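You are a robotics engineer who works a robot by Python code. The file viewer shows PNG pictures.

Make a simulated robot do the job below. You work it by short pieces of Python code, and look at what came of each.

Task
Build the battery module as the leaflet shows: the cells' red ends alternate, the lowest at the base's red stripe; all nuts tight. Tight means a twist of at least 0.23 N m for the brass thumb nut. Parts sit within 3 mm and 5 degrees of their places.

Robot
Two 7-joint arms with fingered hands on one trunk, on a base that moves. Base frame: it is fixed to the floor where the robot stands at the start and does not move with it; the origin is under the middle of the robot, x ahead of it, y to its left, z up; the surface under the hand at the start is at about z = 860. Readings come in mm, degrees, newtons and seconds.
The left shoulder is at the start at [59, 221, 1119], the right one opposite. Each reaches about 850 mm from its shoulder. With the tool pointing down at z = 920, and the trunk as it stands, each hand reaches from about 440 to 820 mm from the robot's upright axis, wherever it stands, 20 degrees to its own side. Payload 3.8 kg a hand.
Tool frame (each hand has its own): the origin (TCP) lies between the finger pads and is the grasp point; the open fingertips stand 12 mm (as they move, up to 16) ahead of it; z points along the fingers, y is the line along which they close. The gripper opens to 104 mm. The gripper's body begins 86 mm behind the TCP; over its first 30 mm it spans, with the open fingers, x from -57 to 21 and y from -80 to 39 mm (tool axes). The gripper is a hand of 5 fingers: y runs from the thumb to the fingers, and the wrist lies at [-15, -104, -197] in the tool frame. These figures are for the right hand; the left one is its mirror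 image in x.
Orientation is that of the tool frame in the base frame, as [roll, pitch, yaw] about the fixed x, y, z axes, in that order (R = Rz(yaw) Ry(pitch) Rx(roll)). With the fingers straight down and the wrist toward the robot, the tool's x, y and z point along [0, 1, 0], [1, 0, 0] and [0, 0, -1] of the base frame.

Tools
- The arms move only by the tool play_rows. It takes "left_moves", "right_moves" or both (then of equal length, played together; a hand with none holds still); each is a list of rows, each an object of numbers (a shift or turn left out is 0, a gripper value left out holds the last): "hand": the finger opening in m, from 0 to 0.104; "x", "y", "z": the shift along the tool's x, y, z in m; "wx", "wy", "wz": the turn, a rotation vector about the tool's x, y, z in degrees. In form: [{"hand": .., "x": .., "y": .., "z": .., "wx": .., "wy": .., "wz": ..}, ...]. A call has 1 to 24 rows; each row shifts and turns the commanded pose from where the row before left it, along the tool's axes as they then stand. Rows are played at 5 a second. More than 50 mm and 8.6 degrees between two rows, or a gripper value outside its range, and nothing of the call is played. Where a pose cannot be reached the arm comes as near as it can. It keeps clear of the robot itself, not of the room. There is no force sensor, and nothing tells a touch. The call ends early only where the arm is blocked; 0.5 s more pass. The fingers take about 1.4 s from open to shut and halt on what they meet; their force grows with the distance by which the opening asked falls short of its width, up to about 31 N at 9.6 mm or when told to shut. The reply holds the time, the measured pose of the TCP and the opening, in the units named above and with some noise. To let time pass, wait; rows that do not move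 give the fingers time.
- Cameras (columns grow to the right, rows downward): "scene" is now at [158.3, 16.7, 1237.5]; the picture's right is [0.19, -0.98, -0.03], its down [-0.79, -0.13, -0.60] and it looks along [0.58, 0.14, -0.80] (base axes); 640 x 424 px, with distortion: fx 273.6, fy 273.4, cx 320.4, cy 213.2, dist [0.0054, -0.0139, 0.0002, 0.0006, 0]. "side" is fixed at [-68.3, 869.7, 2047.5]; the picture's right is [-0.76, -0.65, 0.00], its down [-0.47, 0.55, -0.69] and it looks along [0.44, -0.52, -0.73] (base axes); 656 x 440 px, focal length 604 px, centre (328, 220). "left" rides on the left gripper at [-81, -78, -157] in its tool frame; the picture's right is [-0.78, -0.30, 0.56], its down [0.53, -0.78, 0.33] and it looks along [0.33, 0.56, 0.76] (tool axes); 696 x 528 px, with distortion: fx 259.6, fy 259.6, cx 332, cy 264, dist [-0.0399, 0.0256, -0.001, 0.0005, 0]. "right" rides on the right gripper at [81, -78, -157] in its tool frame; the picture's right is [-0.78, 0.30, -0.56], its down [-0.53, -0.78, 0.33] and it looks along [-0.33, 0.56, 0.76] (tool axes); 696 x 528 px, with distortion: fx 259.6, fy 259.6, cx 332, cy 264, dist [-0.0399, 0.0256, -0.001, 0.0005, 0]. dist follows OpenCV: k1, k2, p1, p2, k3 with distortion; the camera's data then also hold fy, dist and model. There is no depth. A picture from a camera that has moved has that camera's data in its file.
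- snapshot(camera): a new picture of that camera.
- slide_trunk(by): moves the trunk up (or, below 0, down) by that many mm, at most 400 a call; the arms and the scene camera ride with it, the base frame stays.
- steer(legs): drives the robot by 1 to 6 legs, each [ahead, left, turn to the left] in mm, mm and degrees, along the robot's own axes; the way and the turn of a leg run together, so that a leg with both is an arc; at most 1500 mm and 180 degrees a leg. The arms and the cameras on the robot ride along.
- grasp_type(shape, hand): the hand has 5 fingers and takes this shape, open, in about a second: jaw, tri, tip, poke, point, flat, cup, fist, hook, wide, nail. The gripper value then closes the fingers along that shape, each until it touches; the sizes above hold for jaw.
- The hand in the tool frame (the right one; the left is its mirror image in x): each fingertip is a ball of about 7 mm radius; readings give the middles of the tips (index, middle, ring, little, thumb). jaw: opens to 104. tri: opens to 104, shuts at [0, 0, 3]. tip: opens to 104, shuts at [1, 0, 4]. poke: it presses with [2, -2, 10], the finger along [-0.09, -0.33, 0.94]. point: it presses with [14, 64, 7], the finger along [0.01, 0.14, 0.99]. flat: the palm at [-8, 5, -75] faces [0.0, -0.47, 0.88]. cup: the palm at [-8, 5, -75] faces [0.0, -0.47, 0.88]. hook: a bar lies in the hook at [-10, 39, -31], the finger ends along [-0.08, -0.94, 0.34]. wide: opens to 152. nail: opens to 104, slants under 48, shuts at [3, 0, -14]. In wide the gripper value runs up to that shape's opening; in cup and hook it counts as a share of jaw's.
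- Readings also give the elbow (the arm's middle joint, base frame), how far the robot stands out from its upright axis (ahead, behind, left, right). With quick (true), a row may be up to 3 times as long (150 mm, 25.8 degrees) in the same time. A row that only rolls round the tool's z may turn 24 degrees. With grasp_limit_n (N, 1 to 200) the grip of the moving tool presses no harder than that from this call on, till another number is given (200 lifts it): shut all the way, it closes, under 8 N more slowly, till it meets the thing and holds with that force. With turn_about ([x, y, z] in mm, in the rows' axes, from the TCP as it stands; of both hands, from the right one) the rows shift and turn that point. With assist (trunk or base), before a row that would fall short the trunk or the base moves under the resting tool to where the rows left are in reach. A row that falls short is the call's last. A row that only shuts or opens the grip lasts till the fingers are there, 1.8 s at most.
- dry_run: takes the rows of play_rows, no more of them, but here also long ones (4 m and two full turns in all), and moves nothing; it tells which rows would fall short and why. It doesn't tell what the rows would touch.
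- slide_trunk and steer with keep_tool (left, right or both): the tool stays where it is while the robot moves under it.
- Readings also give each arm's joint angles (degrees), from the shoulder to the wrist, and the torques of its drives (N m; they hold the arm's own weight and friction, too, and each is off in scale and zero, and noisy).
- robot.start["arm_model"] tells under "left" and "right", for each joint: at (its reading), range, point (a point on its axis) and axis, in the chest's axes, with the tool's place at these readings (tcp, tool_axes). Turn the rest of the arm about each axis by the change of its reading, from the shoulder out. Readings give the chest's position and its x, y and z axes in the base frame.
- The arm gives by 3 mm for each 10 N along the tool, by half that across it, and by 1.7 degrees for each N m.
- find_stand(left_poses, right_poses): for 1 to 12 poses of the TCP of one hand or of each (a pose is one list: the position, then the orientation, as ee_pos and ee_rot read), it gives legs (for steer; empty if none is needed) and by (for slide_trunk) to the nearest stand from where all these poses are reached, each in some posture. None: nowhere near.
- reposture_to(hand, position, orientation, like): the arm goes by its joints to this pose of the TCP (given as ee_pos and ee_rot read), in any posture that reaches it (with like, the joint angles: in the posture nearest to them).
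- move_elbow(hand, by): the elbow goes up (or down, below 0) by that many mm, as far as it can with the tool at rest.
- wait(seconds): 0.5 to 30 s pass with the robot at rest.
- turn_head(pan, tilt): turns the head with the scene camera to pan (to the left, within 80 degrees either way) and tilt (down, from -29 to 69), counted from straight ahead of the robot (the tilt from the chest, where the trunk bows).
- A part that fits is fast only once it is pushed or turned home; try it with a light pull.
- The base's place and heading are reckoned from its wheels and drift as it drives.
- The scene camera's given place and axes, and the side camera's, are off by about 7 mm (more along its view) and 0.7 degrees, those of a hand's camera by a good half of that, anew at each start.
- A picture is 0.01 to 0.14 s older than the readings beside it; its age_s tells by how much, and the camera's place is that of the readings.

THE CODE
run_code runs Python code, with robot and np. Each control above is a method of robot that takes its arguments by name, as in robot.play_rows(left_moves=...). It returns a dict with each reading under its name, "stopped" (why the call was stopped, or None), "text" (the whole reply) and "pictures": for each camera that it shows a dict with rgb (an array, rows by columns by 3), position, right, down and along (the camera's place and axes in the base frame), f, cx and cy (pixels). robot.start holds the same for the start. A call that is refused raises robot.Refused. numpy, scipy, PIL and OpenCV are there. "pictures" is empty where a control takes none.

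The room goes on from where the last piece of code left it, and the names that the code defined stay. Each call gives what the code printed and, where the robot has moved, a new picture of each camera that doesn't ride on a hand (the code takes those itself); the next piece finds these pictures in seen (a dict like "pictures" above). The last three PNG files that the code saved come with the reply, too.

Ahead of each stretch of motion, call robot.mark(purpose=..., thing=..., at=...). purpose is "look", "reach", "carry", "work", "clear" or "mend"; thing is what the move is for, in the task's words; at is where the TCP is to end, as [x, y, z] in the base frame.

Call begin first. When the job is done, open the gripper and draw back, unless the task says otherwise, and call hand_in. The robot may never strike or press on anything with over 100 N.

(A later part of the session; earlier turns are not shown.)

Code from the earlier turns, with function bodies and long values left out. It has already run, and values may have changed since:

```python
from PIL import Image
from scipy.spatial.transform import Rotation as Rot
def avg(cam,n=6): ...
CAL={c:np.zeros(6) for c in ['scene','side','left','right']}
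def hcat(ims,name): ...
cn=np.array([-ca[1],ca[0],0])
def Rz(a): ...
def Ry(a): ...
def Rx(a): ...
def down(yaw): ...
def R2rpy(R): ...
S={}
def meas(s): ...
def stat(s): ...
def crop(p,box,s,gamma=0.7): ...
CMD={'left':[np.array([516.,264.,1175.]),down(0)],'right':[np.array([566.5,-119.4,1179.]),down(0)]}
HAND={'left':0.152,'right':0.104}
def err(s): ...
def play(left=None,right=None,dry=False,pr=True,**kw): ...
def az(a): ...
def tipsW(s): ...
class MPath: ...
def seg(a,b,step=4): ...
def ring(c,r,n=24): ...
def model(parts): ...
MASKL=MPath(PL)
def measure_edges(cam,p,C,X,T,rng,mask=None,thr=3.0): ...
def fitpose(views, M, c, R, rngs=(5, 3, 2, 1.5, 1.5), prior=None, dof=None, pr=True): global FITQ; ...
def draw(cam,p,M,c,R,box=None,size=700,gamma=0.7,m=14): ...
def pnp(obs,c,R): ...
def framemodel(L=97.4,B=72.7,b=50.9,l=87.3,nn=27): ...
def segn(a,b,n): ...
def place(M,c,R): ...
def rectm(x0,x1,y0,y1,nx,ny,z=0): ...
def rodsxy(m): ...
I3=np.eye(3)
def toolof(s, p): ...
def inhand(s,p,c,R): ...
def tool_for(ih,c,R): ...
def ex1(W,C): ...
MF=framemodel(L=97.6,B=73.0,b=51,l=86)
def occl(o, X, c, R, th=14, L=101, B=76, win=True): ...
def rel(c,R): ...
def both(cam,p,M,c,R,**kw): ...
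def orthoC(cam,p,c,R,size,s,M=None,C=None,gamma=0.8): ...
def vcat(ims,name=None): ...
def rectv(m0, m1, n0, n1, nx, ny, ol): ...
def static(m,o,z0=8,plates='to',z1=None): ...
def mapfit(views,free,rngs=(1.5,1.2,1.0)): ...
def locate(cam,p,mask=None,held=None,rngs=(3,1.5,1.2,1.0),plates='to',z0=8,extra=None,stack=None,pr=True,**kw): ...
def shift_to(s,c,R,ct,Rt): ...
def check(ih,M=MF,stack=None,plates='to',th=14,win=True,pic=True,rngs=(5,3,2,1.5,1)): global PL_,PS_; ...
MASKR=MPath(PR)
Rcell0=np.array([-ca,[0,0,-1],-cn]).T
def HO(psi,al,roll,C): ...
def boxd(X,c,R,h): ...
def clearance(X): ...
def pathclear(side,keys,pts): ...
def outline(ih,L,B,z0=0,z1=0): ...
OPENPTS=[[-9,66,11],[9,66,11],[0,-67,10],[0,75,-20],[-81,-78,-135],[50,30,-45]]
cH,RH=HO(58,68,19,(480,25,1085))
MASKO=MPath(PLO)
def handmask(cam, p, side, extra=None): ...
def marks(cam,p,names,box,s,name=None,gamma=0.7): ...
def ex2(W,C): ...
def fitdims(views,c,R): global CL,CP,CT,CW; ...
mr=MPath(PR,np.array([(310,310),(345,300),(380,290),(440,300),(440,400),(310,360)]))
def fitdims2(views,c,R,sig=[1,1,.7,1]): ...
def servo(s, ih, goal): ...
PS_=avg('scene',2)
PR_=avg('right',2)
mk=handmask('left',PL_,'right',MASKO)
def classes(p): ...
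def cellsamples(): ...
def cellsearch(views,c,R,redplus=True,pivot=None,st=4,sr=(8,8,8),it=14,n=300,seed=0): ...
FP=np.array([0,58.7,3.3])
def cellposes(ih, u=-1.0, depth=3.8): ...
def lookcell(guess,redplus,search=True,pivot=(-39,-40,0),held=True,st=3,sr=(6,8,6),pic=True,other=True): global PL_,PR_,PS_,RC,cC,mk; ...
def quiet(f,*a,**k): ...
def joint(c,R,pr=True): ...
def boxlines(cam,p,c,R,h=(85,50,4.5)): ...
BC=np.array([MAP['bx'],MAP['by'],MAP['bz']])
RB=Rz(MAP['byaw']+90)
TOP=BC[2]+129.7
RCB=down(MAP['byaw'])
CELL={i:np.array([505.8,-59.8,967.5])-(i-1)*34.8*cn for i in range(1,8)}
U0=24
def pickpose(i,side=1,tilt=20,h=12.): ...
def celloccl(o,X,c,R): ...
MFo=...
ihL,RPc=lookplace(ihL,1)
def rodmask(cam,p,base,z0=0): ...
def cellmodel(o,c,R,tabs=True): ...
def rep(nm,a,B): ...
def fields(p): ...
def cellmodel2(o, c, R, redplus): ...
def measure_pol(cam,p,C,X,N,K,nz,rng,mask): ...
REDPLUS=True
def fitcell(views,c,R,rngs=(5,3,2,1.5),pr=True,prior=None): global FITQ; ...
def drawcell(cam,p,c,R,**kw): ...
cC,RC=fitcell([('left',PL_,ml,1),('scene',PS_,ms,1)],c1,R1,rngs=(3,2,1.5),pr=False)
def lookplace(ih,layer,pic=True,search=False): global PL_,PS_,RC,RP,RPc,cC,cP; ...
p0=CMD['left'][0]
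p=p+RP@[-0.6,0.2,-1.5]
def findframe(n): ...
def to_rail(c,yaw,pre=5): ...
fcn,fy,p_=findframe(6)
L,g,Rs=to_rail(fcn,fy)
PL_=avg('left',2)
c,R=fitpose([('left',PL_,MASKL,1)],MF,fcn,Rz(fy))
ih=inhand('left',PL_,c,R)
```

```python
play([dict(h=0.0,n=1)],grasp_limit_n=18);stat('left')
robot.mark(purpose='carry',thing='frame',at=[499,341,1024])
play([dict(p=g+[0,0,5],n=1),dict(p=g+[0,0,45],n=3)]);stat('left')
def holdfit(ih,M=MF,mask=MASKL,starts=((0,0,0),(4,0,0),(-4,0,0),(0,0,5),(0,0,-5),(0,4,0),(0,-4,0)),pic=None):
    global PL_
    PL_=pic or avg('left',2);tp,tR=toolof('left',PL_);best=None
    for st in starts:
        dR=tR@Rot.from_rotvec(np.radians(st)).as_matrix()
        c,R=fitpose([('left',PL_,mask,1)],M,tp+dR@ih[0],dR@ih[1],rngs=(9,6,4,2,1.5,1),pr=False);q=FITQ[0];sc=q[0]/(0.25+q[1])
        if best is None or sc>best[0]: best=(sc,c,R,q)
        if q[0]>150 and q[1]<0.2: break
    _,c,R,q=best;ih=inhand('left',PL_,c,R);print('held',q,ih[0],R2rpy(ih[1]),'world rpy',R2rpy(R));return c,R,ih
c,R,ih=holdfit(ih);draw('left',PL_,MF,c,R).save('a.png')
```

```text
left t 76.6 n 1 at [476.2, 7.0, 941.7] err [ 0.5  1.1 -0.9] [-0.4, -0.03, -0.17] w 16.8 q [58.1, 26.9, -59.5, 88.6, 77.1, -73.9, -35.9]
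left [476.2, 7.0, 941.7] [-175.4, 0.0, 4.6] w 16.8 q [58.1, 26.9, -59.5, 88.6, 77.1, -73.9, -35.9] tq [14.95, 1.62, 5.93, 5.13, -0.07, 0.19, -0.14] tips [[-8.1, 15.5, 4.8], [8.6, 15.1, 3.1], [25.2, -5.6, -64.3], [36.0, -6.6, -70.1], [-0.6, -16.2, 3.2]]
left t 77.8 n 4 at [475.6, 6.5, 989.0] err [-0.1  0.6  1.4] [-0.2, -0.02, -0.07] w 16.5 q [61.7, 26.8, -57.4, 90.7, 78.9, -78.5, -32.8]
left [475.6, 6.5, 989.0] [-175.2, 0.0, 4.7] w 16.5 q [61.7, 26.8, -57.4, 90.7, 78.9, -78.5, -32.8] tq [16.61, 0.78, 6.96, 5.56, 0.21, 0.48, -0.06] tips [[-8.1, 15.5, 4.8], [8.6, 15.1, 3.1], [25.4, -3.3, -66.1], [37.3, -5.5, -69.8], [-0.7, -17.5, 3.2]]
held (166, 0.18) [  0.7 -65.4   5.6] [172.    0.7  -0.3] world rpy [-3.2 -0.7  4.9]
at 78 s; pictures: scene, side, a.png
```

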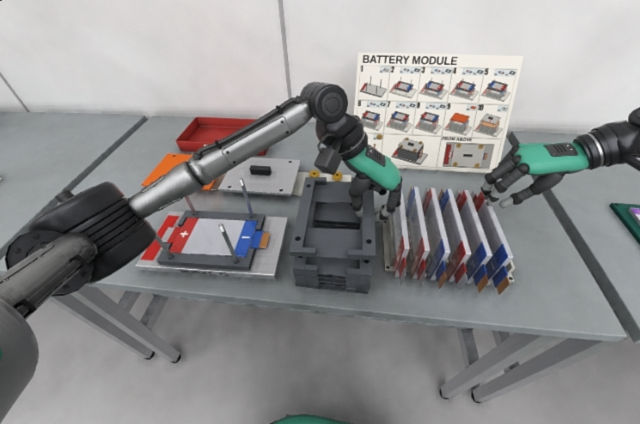

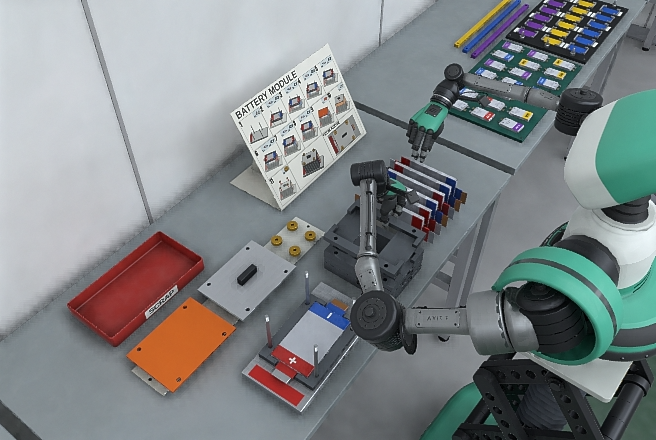

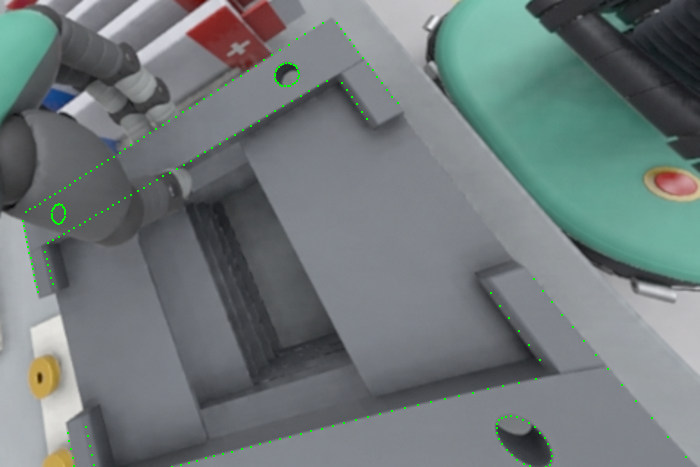

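```python
FRAMEPTS=lambda ih:outline(ih,98,73,0,-14)
def carry_frame(ih,lift=0,gap=9,th=14):
    hp,hR=tool_for(ih,[BC[0],BC[1],TOP+th+gap],RB);p0=CMD['left'][0];L=[]
    if lift: L=[dict(p=p0+[0,0,5],n=1),dict(p=p0+[0,0,lift],v=22)];p0=p0+[0,0,lift]
    hi=hp+[0,-4,12];via=np.array([p0[0]+15,p0[1]+70,hp[2]+55])
    L+=[dict(p=hi,via=via,R=hR,n=15),dict(p=hp,n=2)]
    pathclear('left',L[:-1],FRAMEPTS(ih))
    return L,hp
def checkf(ih,layer,M=MF,plates='to',th=14,win=True,pic=True):
    global PL_,PS_
    c,R,_=quiet(holdfit,ih,M);PS_=avg('scene',2);st=14*layer;ms=handmask('scene',PS_,'left')
    for cam,p,m in(('left',PL_,MASKL),('scene',PS_,ms)): locate(cam,p,m,(c,R),stack=st,z0=st+8,plates=plates,th=th,win=win,pr=False)
    c1,R1=fitpose([('left',PL_,MASKL,1)],M,c,R,rngs=(3,2,1.5,1),pr=False);print('left ',rel(c1,R1),FITQ,(PL_['C']-CAL['left']).round(1))
    c2,R2=fitpose([('scene',PS_,ms,1)],M,c1,R1,rngs=(2,1.5,1),pr=False);print('scene',rel(c2,R2),FITQ,(PS_['C']-CAL['scene']).round(1))
    c,R=fitpose([('left',PL_,MASKL,1),('scene',PS_,ms,1)],M,c1,R1,rngs=(1.5,1),pr=False);print('both ',rel(c,R),'tips',np.array(S['left_fingertips'])[[0,1,4]].ravel())
    if pic: hcat([both('left',PL_,M,c,R,size=600),both('scene',PS_,M,c,R,size=600)],'a.png')
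    return c,R,inhand('left',PL_,c,R)
L,hp=carry_frame(ih)
robot.mark(purpose='carry',thing='frame',at=hp.round().tolist())
play(L);cF,RF,ih=checkf(ih,1)
```

```text
left {'rods': (21, 14), 'stack': (33, 0), 'rack': (56, 0), 'module': (117, 1)}
left t 82.3 n 17 at [504.0, 339.4, 1029.1] err [ 1.7 -1.6  1.2] [-0.16, -0.28, 0.15] w 16.1 q [49.9, 69.1, -41.2, 106.6, 62.0, -77.0, 36.5]
left  ([0.22, -0.97, 152.88], [-0.28, -0.55, -0.27]) [(160, 0.17)] [0.1 0.8 0.2 0.  0.  0.1]
scene ([0.46, -1.29, 151.83], [-0.28, -0.63, -0.07]) [(342, 0.15)] [ 0.1  0.1  0.2 -0.  -0.  -0. ]
both  ([0.01, -1.0, 152.39], [-0.42, -0.7, -0.21]) tips [ -9.3  13.4   3.6   8.6  15.1   3.1  -0.7 -17.5   3.2]
at 82 s; pictures: scene, side, a.png
```

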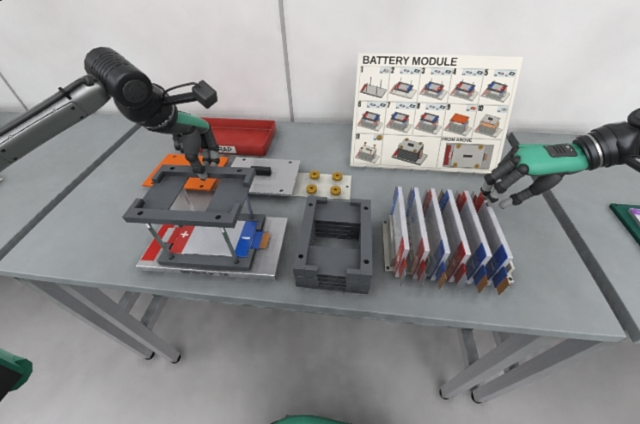

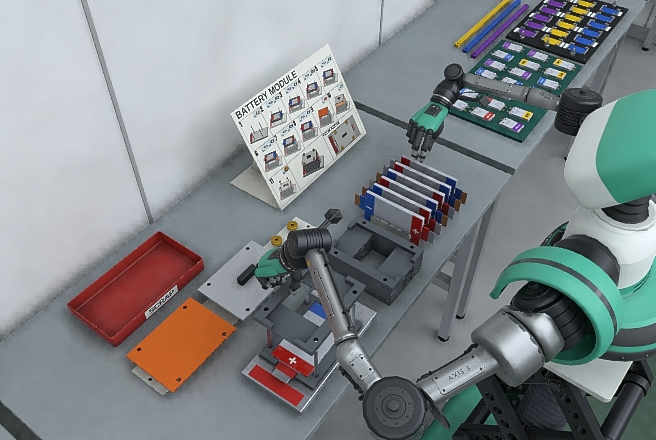

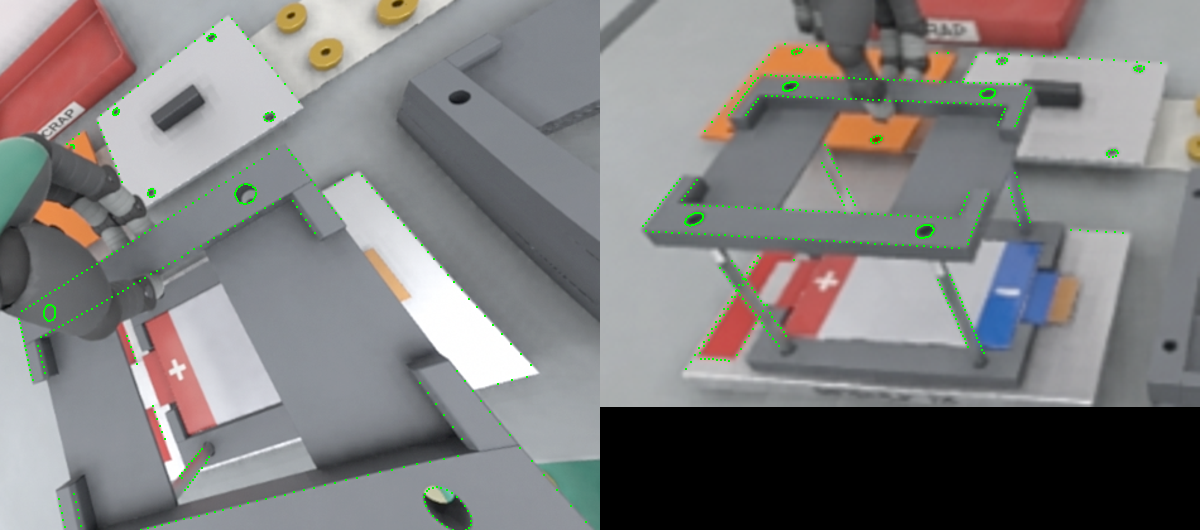

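```python
def engage(c,R,th=14,depth=7):
    p,Rr=shift_to('left',c,R,[BC[0],BC[1],TOP+th+3],RB)
    robot.mark(purpose='carry',thing=THING,at=(p-[0,0,3+depth]).round().tolist())
    play([dict(p=p,R=Rr,n=2),dict(p=p-[0,0,3+depth],n=4)])
THING='frame'
engage(cF,RF);cF,RF,ih=checkf(ih,1)
```

```text
left t 83.7 n 6 at [502.1, 342.1, 1012.6] err [-0.1 -0.2  1.1] [-0.25, -0.25, 0.04] w 15.9 q [48.6, 68.5, -42.1, 105.5, 60.8, -75.6, 36.3]
left  ([0.76, 0.86, 135.58], [-0.47, 0.25, -0.03]) [(169, 0.18)] [-0.3 -0.1 -0.2  0.   0.   0. ]
scene ([1.01, 0.75, 135.35], [-0.54, 0.29, -0.0]) [(338, 0.13)] [ 0.1  0.1  0.1 -0.   0.  -0. ]
both  ([0.77, 0.84, 135.55], [-0.49, 0.31, -0.02]) tips [ -8.8  15.1   4.2   8.9  15.1   3.7  -0.7 -17.5   3.2]
at 84 s; pictures: scene, side, a.png
```

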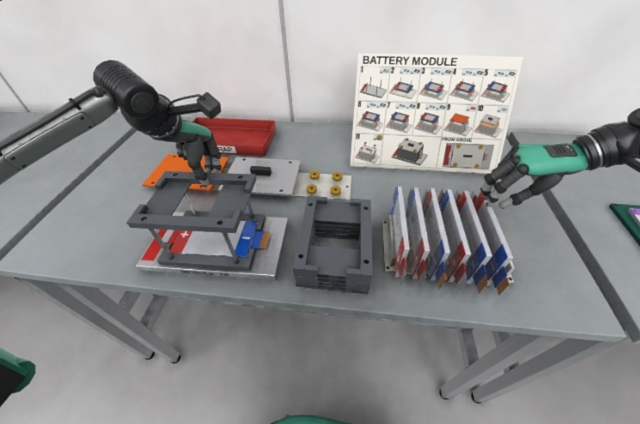

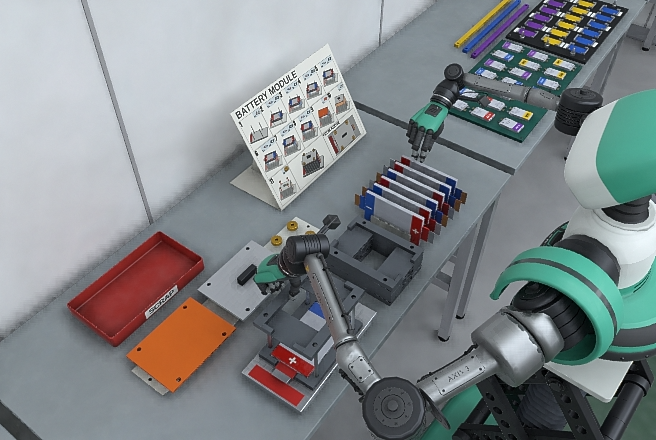

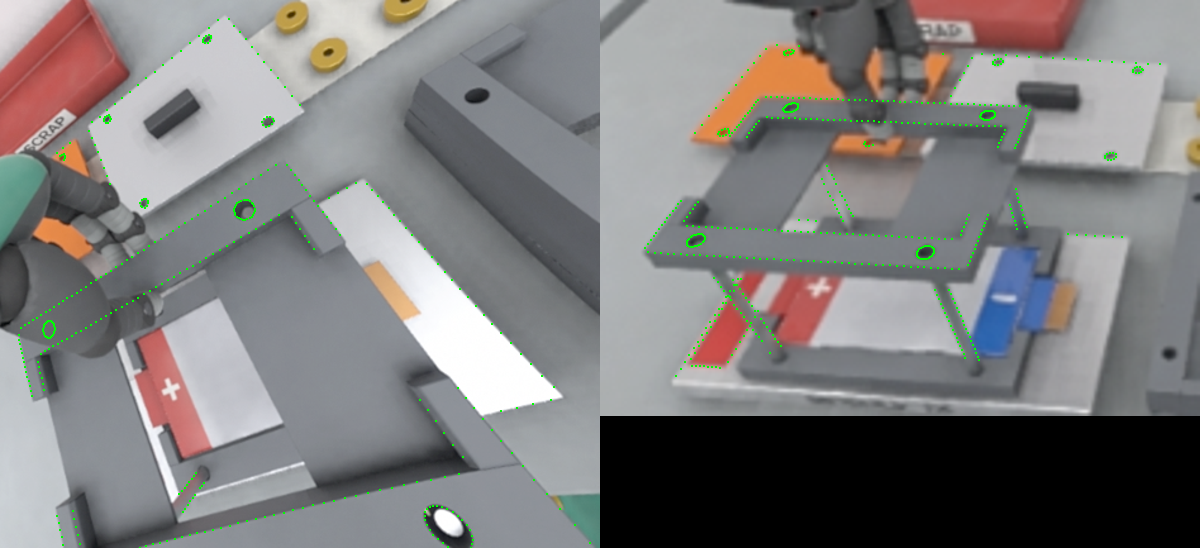

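```python
def lookrack(i,redplus):
    global REDPLUS,PR_
    REDPLUS=redplus;PR_=avg('right',2);c0=CELL[i]-[0,0,49.5]
    c,R=fitcell([('right',PR_,MASKR,1)],c0,Rcell0,rngs=(3,2,1.5),prior=lambda c2,R2:np.r_[(c2-c0)/[1.5,1.5,0.8],np.degrees(Rot.from_matrix(R2@Rcell0.T).as_rotvec())/[0.7,0.1,0.3]],pr=False)
    d=c-R@[0,49.5,0]-CELL[i];print('cell',i,'top off',d,FITQ);return d
d=lookrack(6,False)
def lower(c,layer,th=14,gap=0.6):
    p=CMD['left'][0]-np.r_[(c-BC)[:2]*0.8,0];dz=c[2]-BC[2]-14*layer-th-gap
    L=[dict(p=p-[0,0,dz-8],v=16),dict(p=p-[0,0,dz],n=2)] if dz>12 else [dict(p=p-[0,0,dz],n=2)]
    return L,p-[0,0,dz]
L,pe=lower(cF,1)
ent,cl,Rg=pickpose(6);off=np.clip(d@cn,-1.5,1.5)*0.5*cn;ent=ent+off;cl=cl+off
robot.mark(purpose='carry',thing='frame',at=pe.round().tolist())
play(L,[dict(p=ent+[0,0,22],n=3),dict(p=ent,n=5)]);stat('right');stat('left')
cF,RF,ih=checkf(ih,1)
```

```text
cell 6 top off [-0.2 -1.9 -0.8] [(136, 0.3)]
left t 85.9 n 9 at [500.6, 342.2, 905.5] err [-1.   0.6  1. ] [-0.14, -0.33, -0.16] w 15.6 q [40.5, 66.3, -48.6, 100.8, 52.9, -62.0, 39.0]
right t 85.9 n 9 at [543.1, -235.4, 953.2] err [ 0.1 -0.8 -0.7] [0.22, -0.28, 0.05] w 15.0 q [71.1, 42.0, -74.5, 47.6, 135.4, -84.1, -98.9]
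right [543.1, -235.4, 953.2] [159.8, 0.3, -175.7] w 15.0 q [71.1, 42.0, -74.5, 47.6, 135.4, -84.1, -98.9] tq [15.08, 1.24, 6.92, 0.74, 1.16, -0.12, 0.05] tips [[9.3, 15.0, 4.9], [-9.5, 15.3, 3.9], [-24.9, -7.5, -55.4], [-36.4, -7.9, -62.3], [0.3, -16.0, 2.8]]
left [500.6, 342.2, 905.5] [-171.7, 0.4, 95.8] w 15.6 q [40.5, 66.3, -48.6, 100.8, 52.9, -62.0, 39.0] tq [11.33, 8.4, 6.93, 4.08, -0.63, 0.23, -0.04] tips [[-8.8, 15.1, 4.2], [8.9, 15.1, 3.7], [25.4, -3.3, -66.1], [37.3, -5.5, -69.8], [-0.7, -17.5, 3.2]]
left  ([0.25, 0.32, 29.26], [0.11, 0.27, -0.34]) [(158, 0.19)] [ 0.9 -0.3  0.8  0.   0.1 -0.1]
scene ([-0.81, -0.15, 30.65], [0.04, 0.34, -0.36]) [(328, 0.13)] [ 0.3 -0.  -0.1 -0.  -0.  -0. ]
both  ([0.19, 0.36, 29.33], [0.16, 0.13, -0.33]) tips [ -8.8  15.1   4.2   8.9  15.1   3.7  -0.7 -17.5   3.2]
at 86 s; pictures: scene, side, a.png
```

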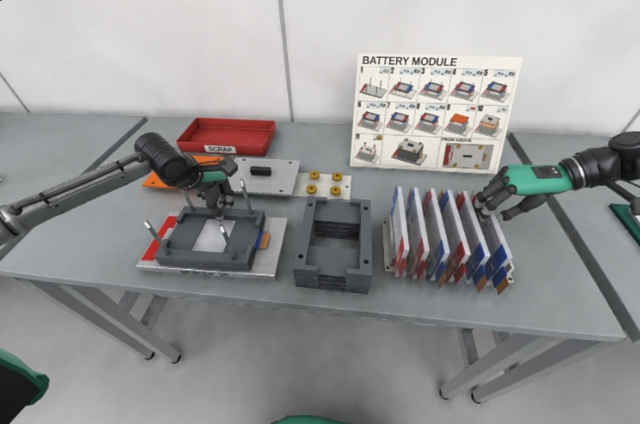

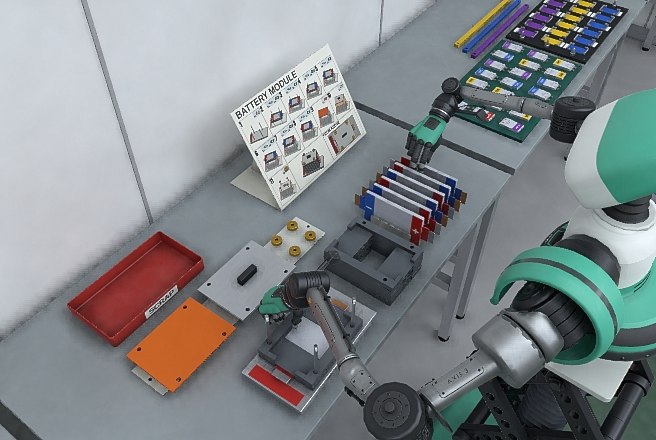

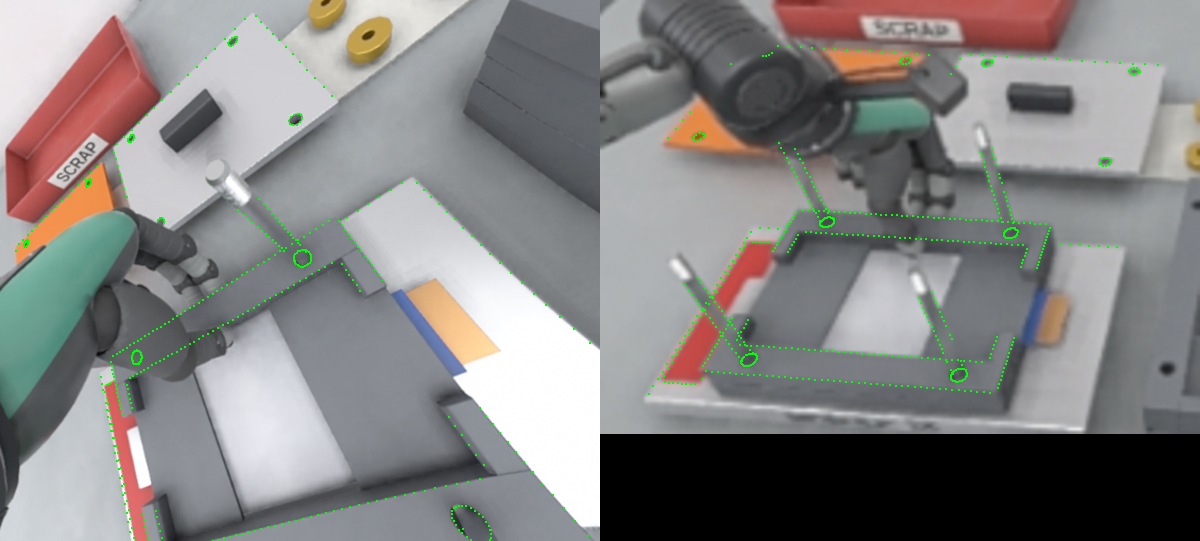

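```python
def swap_and_lift(cl,Rg,side=1):
    pl=CMD['left'][0]
    robot.mark(purpose='reach',thing='cell',at=cl.round().tolist())
    play([dict(h=0.036,n=1,p=pl-[0,0,0.5])],[dict(p=cl,h=0.0,n=1)],grasp_limit_n=15,pr=False)
    play(right=[dict(n=1)],pr=False)
    print('pinch',S['right_gripper_width'],np.array(S['right_fingertips'])[[0,1,4]].ravel(),err('right'))
    top=cl+[-8,0,135]
    robot.mark(purpose='carry',thing='cell',at=top.round().tolist())
    play([dict(p=pl+[0,0,14],n=2),dict(p=[pl[0],pl[1],TOP+30],h=0.07,v=20)],[dict(p=cl+[0,0,4],n=1),dict(p=cl+[0,0,45],n=3),dict(p=top,R=Rg@Rx(side*6),n=5)])
def lookright(guess,redplus,sr=(6,8,12)):
    global PR_,PS_,REDPLUS
    REDPLUS=redplus;PR_=avg('right',2);PS_=avg('scene',2);ms=handmask('scene',PS_,'right')
    vs=[('right',PR_,mr,1),('scene',PS_,ms,1)]
    c,R=cellsearch(vs,*guess,redplus,pivot=[-U0,-36,0],st=2,sr=sr);c,R=fitcell(vs,c,R,rngs=(4,3,2,1.5))
    print('rot',np.degrees(Rot.from_matrix(Rcell0.T@R).as_rotvec()),'tips in cell',((tipsW('right')[[0,1,4]]-c)@R).ravel(),'tips',np.array(S['right_fingertips'])[[0,1,4]].ravel())
    hcat([drawcell('right',PR_,c,R,size=600),drawcell('scene',PS_,c,R,size=500)],'a.png')
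    return inhand('right',PR_,c,R)
swap_and_lift(cl,Rg);NSTACK=5;NLAYER=2
Rq=Rcell0@Rz(12);cq=CMD['right'][0]-Rq@[-U0,-36,0]-[0,0,3.5]
ihC=lookright((cq,Rq),False)
```

```text
pinch 7.0 [  8.5  10.2   3.8  -8.4   9.8   4.    0.5 -11.7   3.1] (array([ 0.5, -1. ,  0.6]), array([ 0.1, -0.3,  0.1]))
left t 90.1 n 9 at [502.4, 341.8, 1038.6] err [0.8 0.2 0.2] [-0.27, -0.05, -0.16] w 71.1 q [53.0, 68.9, -42.8, 105.8, 63.2, -78.8, 35.9]
right t 90.1 n 9 at [533.8, -232.6, 1088.4] err [-1.1  0.5 -1.7] [-0.01, 0.1, -0.05] w 6.7 q [85.0, 49.6, -74.8, 63.8, 131.6, -86.8, -79.9]
search score 1.59 [-1.  -1.2 -1.3 -1.9 -2.   3. ]
fit [(122, 0.2), (160, 0.25)] c [521.13, -231.82, 1045.02] rpy [-91.1, 15.1, -173.6]
rot [-1.4 -2.2 15.1] tips in cell [-15.7 -38.7  -8.6 -32.7 -36.   -8.8 -23.6 -32.7  12. ] tips [  7.8   9.    4.1  -9.2  10.4   2.5  -2.2 -11.5   3.2]
at 90 s; pictures: scene, side, a.png
```

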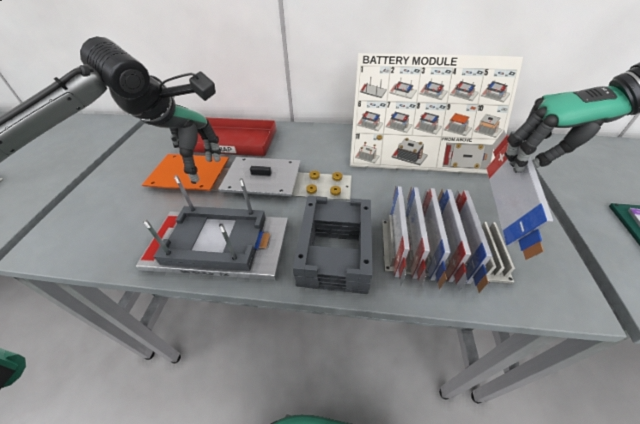

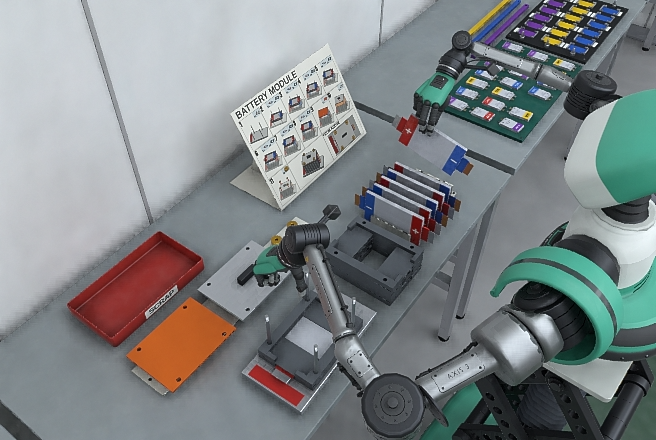

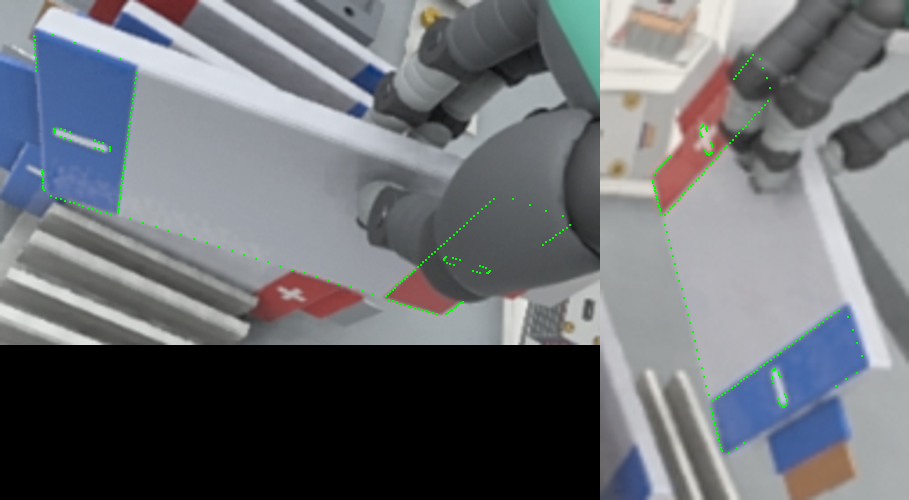

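```python
U1=5.
def meet(ihC,roll,redplus,off=28):
    global cH,RH
    cH,RH=HO(58,70,roll,(480,25,1080));rp,rR=tool_for(ihC,cH,RH)
    lp=cH+RH@[U1,1,-off];pl=CMD['left'][0];pr0=CMD['right'][0]
    L=[dict(p=lp-RH@[0,0,25],R=RH,via=pl+[0,-60,100],h=0.104,n=15),dict(p=lp,n=3)];Rr_=[dict(p=rp,R=rR,via=(pr0+rp)/2+[10,-40,45],n=14)]
    pathclear('left',L,OPENPTS);pathclear('right',Rr_,outline(ihC,100,50))
    robot.mark(purpose='carry',thing='cell',at=rp.round().tolist())
    play(L,Rr_)
def lookcell(guess,redplus,search=True,held=True,st=3,sr=(6,8,6),pic=True):
    global PL_,PS_,PR_,mk,cC,RC,REDPLUS
    REDPLUS=redplus;PL_=avg('left',2);PS_=avg('scene',1);PR_=avg('right',1)
    tp,tR=toolof('left',PL_);mk=handmask('left',PL_,'right',MASKO) if held else MASKO
    c,R=guess(tp,tR) if callable(guess) else guess
    m2=handmask('right',PR_,'left',mr);ms=handmask('scene',PS_,'left',handmask('scene',PS_,'right'))
    if search: c,R=cellsearch([('left',PL_,mk,1)]+([('right',PR_,m2,0.5)] if held else []),c,R,redplus,pivot=(-U0,-36,0) if held else None,st=st,sr=sr)
    cC,RC=fitcell([('left',PL_,mk,1)],c,R,rngs=(6,4,2,1.5),pr=False);ih=inhand('left',PL_,cC,RC);print('cell in hand',FITQ,ih[0],np.degrees(Rot.from_matrix(ih[1]).as_rotvec()))
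    print('left tips in cell',((np.array(S['left_fingertips'])[[0,1,4]]-ih[0])@ih[1]).ravel())
    if held:
        print('right tips in cell',((tipsW('right')[[0,1,4]]-cC)@RC).ravel(),'in tool',np.array(S['right_fingertips'])[[0,1,4]].ravel())
        c2,R2=fitcell([('right',PR_,m2,1)],cC,RC,rngs=(4,3,2,1.5),pr=False);print('right cam says',FITQ,(c2-cC)@RC,np.degrees(Rot.from_matrix(RC.T@R2).as_rotvec()))
    if pic: hcat([drawcell('left',PL_,cC,RC,size=560),drawcell('right',PR_,cC,RC,size=500) if held else Image.new('RGB',(1,1)),drawcell('scene',PS_,cC,RC,size=380,m=25)],'a.png')
    return ih
meet(ihC,17,False)
ihL=lookcell((cH,RH),False)
```

```text
left {'rods': (57, 6), 'stack': (87, 17), 'rack': (113, 17), 'module': (131, 0)}
right {'rods': (169, 13), 'stack': (73, 13), 'rack': (8, 0), 'module': (176, 13)}
left t 94.3 n 18 at [491.0, 52.0, 1086.3] err [ 0.4  1.6 -1. ] [0.15, -0.06, -0.39] w 100.2 q [62.7, 30.9, -43.9, 81.3, 91.6, -97.7, 89.5]
right t 94.3 n 18 at [483.4, 6.6, 1120.7] err [ 1.5  0.7 -2.3] [0.14, 0.25, -0.17] w 7.9 q [87.6, 55.3, -87.6, 119.9, 60.9, -22.1, 26.5]
search score 1.172 [ 0.4  0.2  0.4  0.6 -0.4  2.6]
cell in hand [(135, 0.21)] [-6.7 -2.7 27.7] [ 0.9 -1.   2.3]
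left tips in cell [ -0.1  60.8 -26.   17.1  60.3 -24.5   3.9 -56.8 -25.9]
right tips in cell [-15.3 -38.4  -9.8 -33.7 -34.2  -9.7 -23.1 -32.2  11.7] in tool [  9.6   9.2   3.8  -9.2  10.4   2.5  -0.9 -12.    2.1]
right cam says [(123, 0.27)] [2.1 5.2 0.2] [0.  0.6 0.6]
at 94 s; pictures: scene, side, a.png
```

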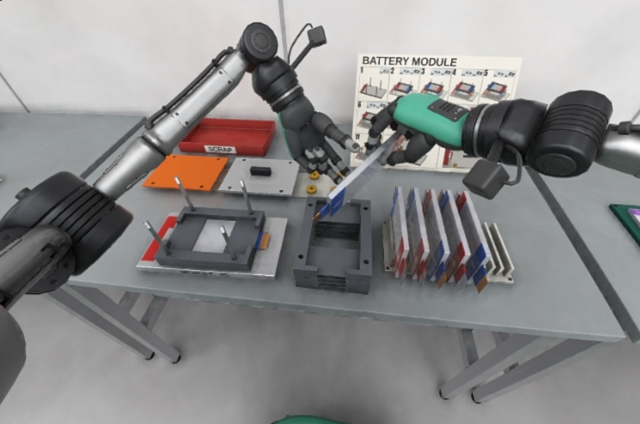

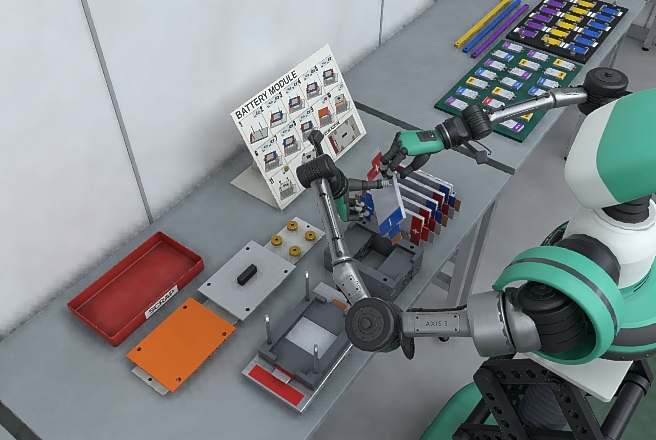

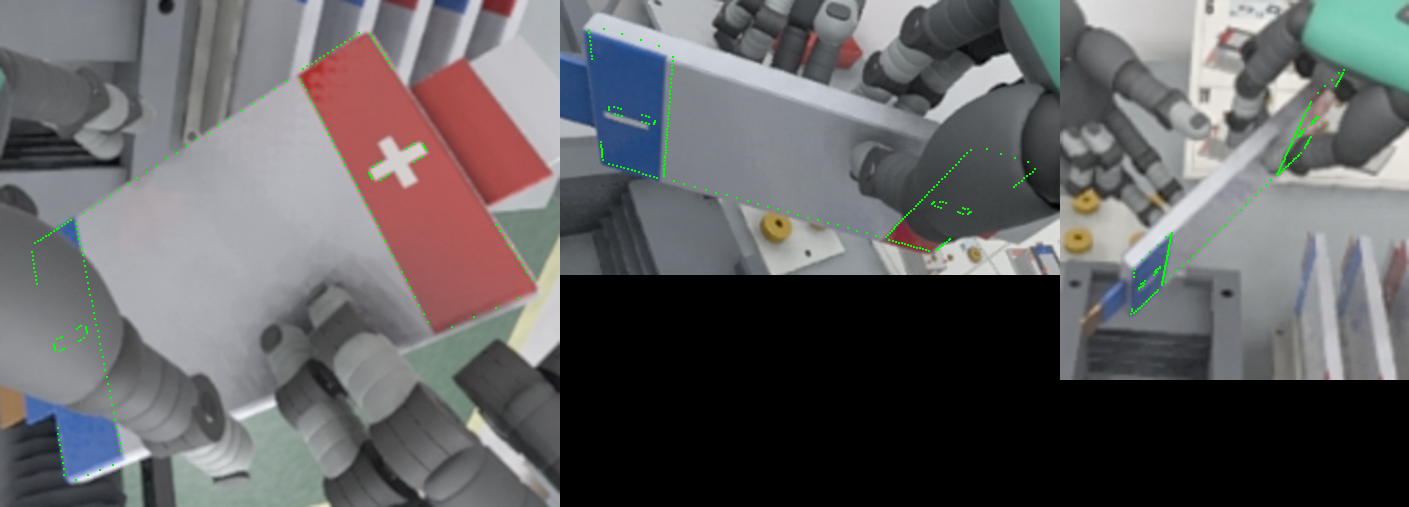

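```python
def cellposes(ih,u=3.0,depth=4.6):
    p,R=CMD['left'];c,Rt=p+R@ih[0],R@ih[1]
    def at(gap,th,dz=0):
        Rh=Rt@Rx(th);return c+Rt@[u,58.4+gap,-4.6+depth+dz]-Rh@FP,Rh
    return at
def slipin(ih,u=3.0):
    at=cellposes(ih,u);(pa,Ra),(pb,_),(pc,_),(pd,Rd)=at(4,6,-13),at(4,6),at(0.3,6),at(0.3,0)
    robot.mark(purpose='reach',thing='cell',at=pd.round().tolist())
    play([dict(p=pa,R=Ra,n=2),dict(p=pb,n=2),dict(p=pc,n=1),dict(p=pd,R=Rd,n=3)])
slipin(ihL);stat('right')
ihL=lookcell((cC,RC),False,st=2,sr=(3,4,3))
hcat([crop(PR_,(200,200,420,380),3),crop(PS_,(310,110,410,210),5)],'b.png')
```

```text
left t 96.3 n 8 at [480.8, 30.3, 1082.2] err [ 0.7  1.8 -0. ] [0.08, 0.03, -0.3] w 100.1 q [60.1, 30.5, -43.4, 85.3, 90.9, -94.3, 90.8]
right [483.5, 5.8, 1120.7] [147.0, 0.8, 144.9] w 8.0 q [87.7, 55.4, -87.6, 120.0, 60.9, -22.1, 26.4] tq [13.44, -0.13, 11.16, -0.89, -0.15, 1.7, 0.06] tips [[9.6, 9.2, 3.8], [-9.2, 10.4, 2.5], [-24.9, -4.9, -65.8], [-36.5, -5.1, -71.0], [-0.9, -12.0, 2.1]]
search score 1.17 [ 0.7 -1.1  1.5 -0.8  0.3  0.4]
cell in hand [(119, 0.22)] [-2.1  0.1  4.5] [-0.   0.1 -0.3]
left tips in cell [ -6.7  59.7  -2.7  10.1  58.5  -0.2   2.4 -59.   -3.5]
right tips in cell [-15.9 -36.9  -9.9 -34.3 -32.7  -9.8 -23.9 -30.8  11.6] in tool [  9.6   9.2   3.8  -9.2  10.4   2.5  -0.9 -12.    2.1]
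right cam says [(117, 0.23)] [ 1.7  5.6 -0.7] [-0.5  0.5  0.5]
at 96 s; pictures: scene, side, a.png, b.png
```

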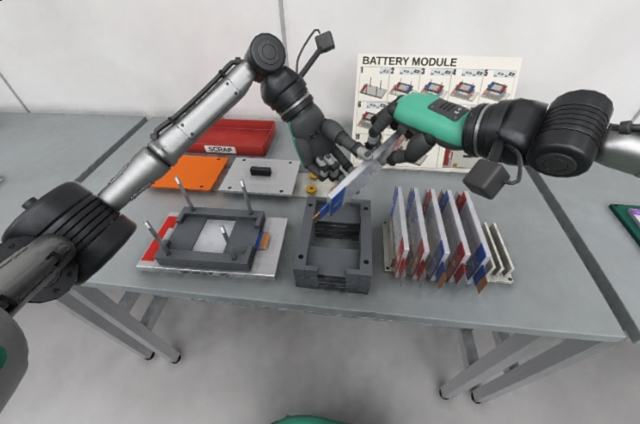

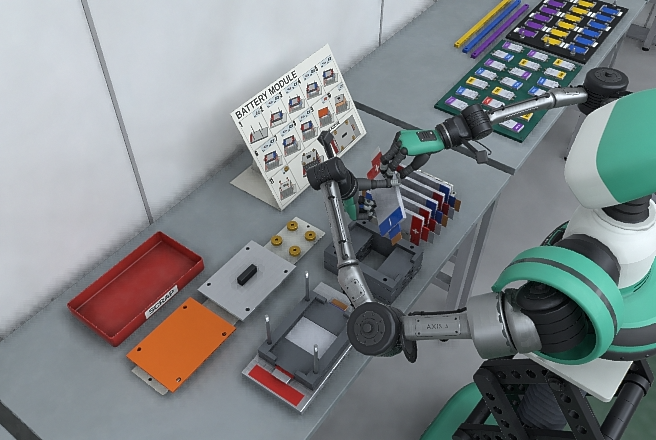

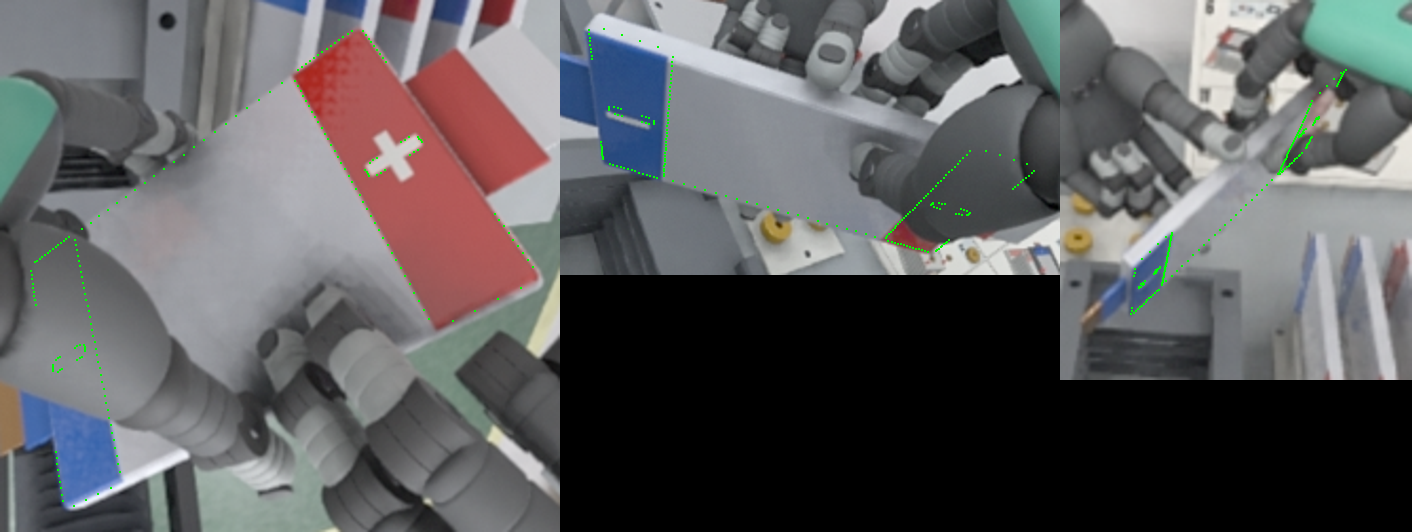

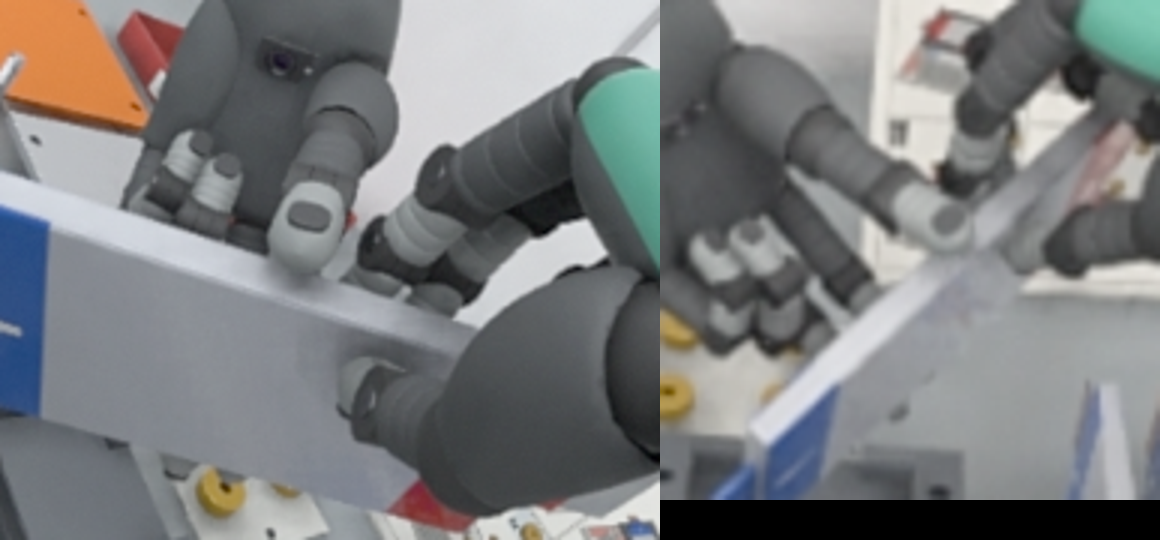

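```python
def grip_cell(ih):
    t=(np.array(S['left_fingertips'])[[0,1,4]]-ih[0])@ih[1];nom=(np.array([[-9,58.5,3.2],[9,58.5,3.6],[0,-59,2.3]])-ih[0])@ih[1];t=(t+nom)/2
    df=np.clip(-0.2-t[:2,2].mean(),-2.5,2.5);dt=np.clip(-0.2-t[2,2],-3,3);print('deeper',df,dt)
    p,R=CMD['left'];R2=R@Rx(np.degrees((df-dt)/117));p2=p+R@[0,0.5,(df+dt)/2]
    play([dict(p=p2,R=R2,n=1),dict(h=0.0,n=1),dict(n=1)],grasp_limit_n=15)
grip_cell(ihL)
ihL=lookcell((cC,RC),False,search=False);print(S['left_fingertips'])
hcat([crop(PR_,(200,200,420,380),3),crop(PS_,(310,110,410,210),5)],'b.png')
```

```text
deeper 1.0654020487138662 2.6950774309243473
left t 98.5 n 3 at [480.0, 27.3, 1081.9] err [0.6 0.3 0.7] [0.07, 0.17, -0.03] w 96.6 q [60.0, 30.6, -43.6, 86.2, 90.2, -94.0, 91.8]
cell in hand [(120, 0.23)] [-1.9 -0.2  3.5] [ 1.2 -1.2 -0.3]
left tips in cell [ -7.4  58.6  -1.4  10.7  58.   -1.3   3.4 -54.    0.7]
right tips in cell [-16.1 -36.8  -9.9 -34.6 -32.7  -9.4 -23.5 -30.5  11.7] in tool [  9.6   9.2   3.8  -9.2  10.4   2.5  -0.9 -12.    2.1]
right cam says [(120, 0.18)] [ 1.6  5.7 -0.5] [-0.1  0.5  0.5]
[[-9.0, 58.4, 3.1], [9.0, 57.8, 3.6], [25.6, -4.4, -65.0], [37.0, -5.6, -70.0], [1.2, -54.2, 3.1]]
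at 99 s; pictures: scene, side, a.png, b.png
```

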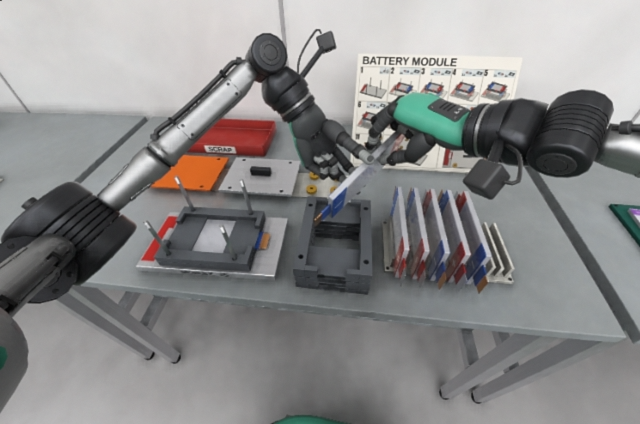

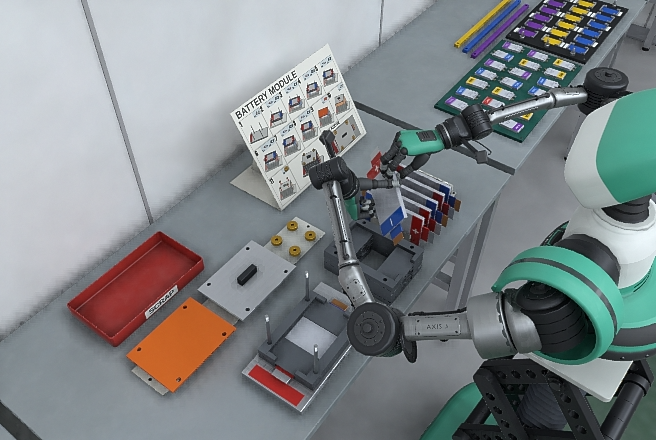

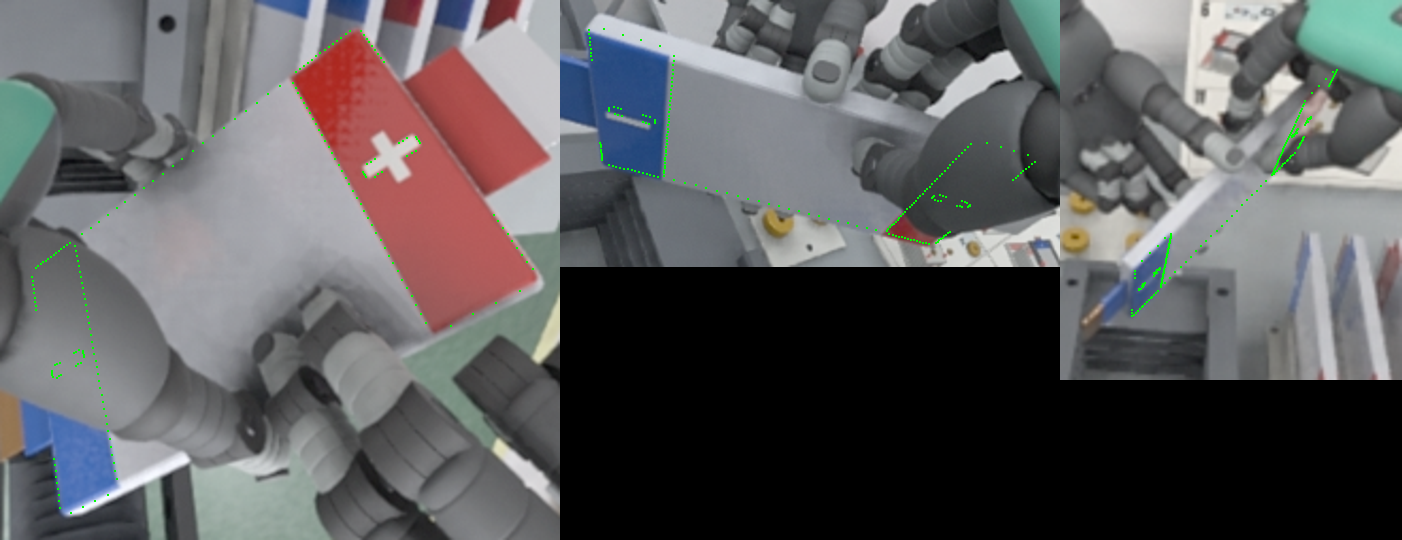

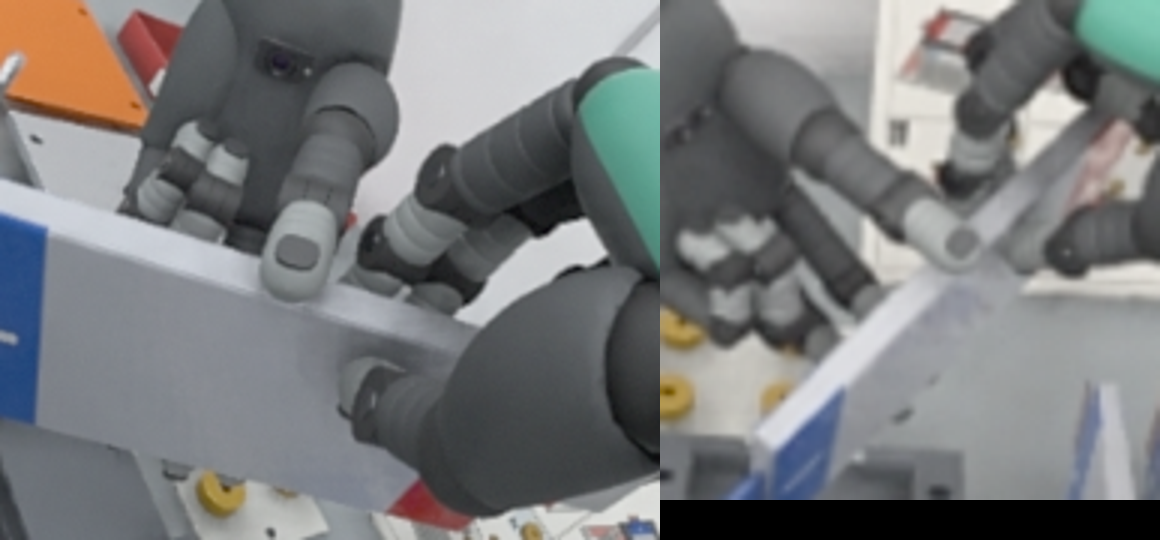

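```python
def let_go_right():
    p,R=CMD['right']
    robot.mark(purpose='clear',thing='cell',at=(p-R@[0,0,40]).round().tolist())
    play(right=[dict(h=0.024,n=1),dict(p=p-R@[0,0,8],n=1),dict(p=p-R@[0,0,40],n=2)],pr=False)
def carry_cell(ih,layer,Rr_):
    RT=RCB@Ry(2.0);p2,R2=tool_for(ih,BC+[0,0,14*layer+4.5+17],RT);p1=np.array([p2[0],p2[1],max(TOP+38,p2[2]+20)]);pl=CMD['left'][0]
    L=[dict(p=p1,R=R2,via=(pl+p1)/2+[20,30,60],n=17),dict(p=p2+[0,0,10],v=24),dict(p=p2,n=1)]
    pathclear('left',L,np.vstack([outline(ih,85,49,-4.5,4.5),outline(ih,116,23),OPENPTS]))
    robot.mark(purpose='carry',thing='cell',at=p2.round().tolist())
    play(L,Rr_)
let_go_right()
ihL=lookcell((cC,RC),False,search=False,held=False,pic=False)
t=((np.array(S['left_fingertips'])[[0,1,4]]-ihL[0])@ihL[1])[:,2]
assert np.abs(t).max()<3.5
ent,cl,Rg=pickpose(1,-1,6,15)
carry_cell(ihL,2,[dict(p=[535,-200,1070],R=Rg,via=[500,-110,1170],h=0.018,n=15)])
ihL=lookplace(ihL,2,search=True)
```

```text
cell in hand [(119, 0.26)] [-1.9  0.4  3.9] [ 1.   0.2 -0.3]
left tips in cell [ -7.4  58.   -1.8  10.6  57.5  -1.2   2.2 -53.9   0.1]
left {'rods': (9, 18), 'stack': (79, 0), 'rack': (107, 0), 'module': (14, 22)}
left t 106.5 n 23 at [437.8, 338.5, 931.5] err [ 1.4  1.6 -0.7] [-0.34, 0.02, 0.05] w 97.4 q [35.7, 85.6, -53.0, 123.6, 41.4, -52.4, 59.3]
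right t 106.5 n 23 at [535.7, -198.6, 1068.6] err [ 0.7  1.4 -1.4] [0.12, -0.29, -0.05] w 17.2 q [94.2, 45.1, -86.7, 72.8, 118.1, -81.6, -67.7]
search score 1.333 [ 1.  -1.2  3.9  3.   8.4  1.3]
frame ([0.46, 0.23, 28.0], [0.0, 0.0, -0.05]) [(156, 0.24), (142, 0.27)]
cell vs pocket left [0.8, -1.13, 15.94] [1.36, 13.57, 0.08] [(113, 0.21)]
cell vs pocket both [0.78, -1.0, 16.2] [1.32, 13.37, 0.19] [(112, 0.25), (129, 0.2)]
in hand [-1.1 -0.5  7.6] tips [ -6.5  56.6  -7.4   9.6  57.8  -3.4   1.8 -53.4  -2.3]
at 106 s; pictures: scene, side, a.png
```

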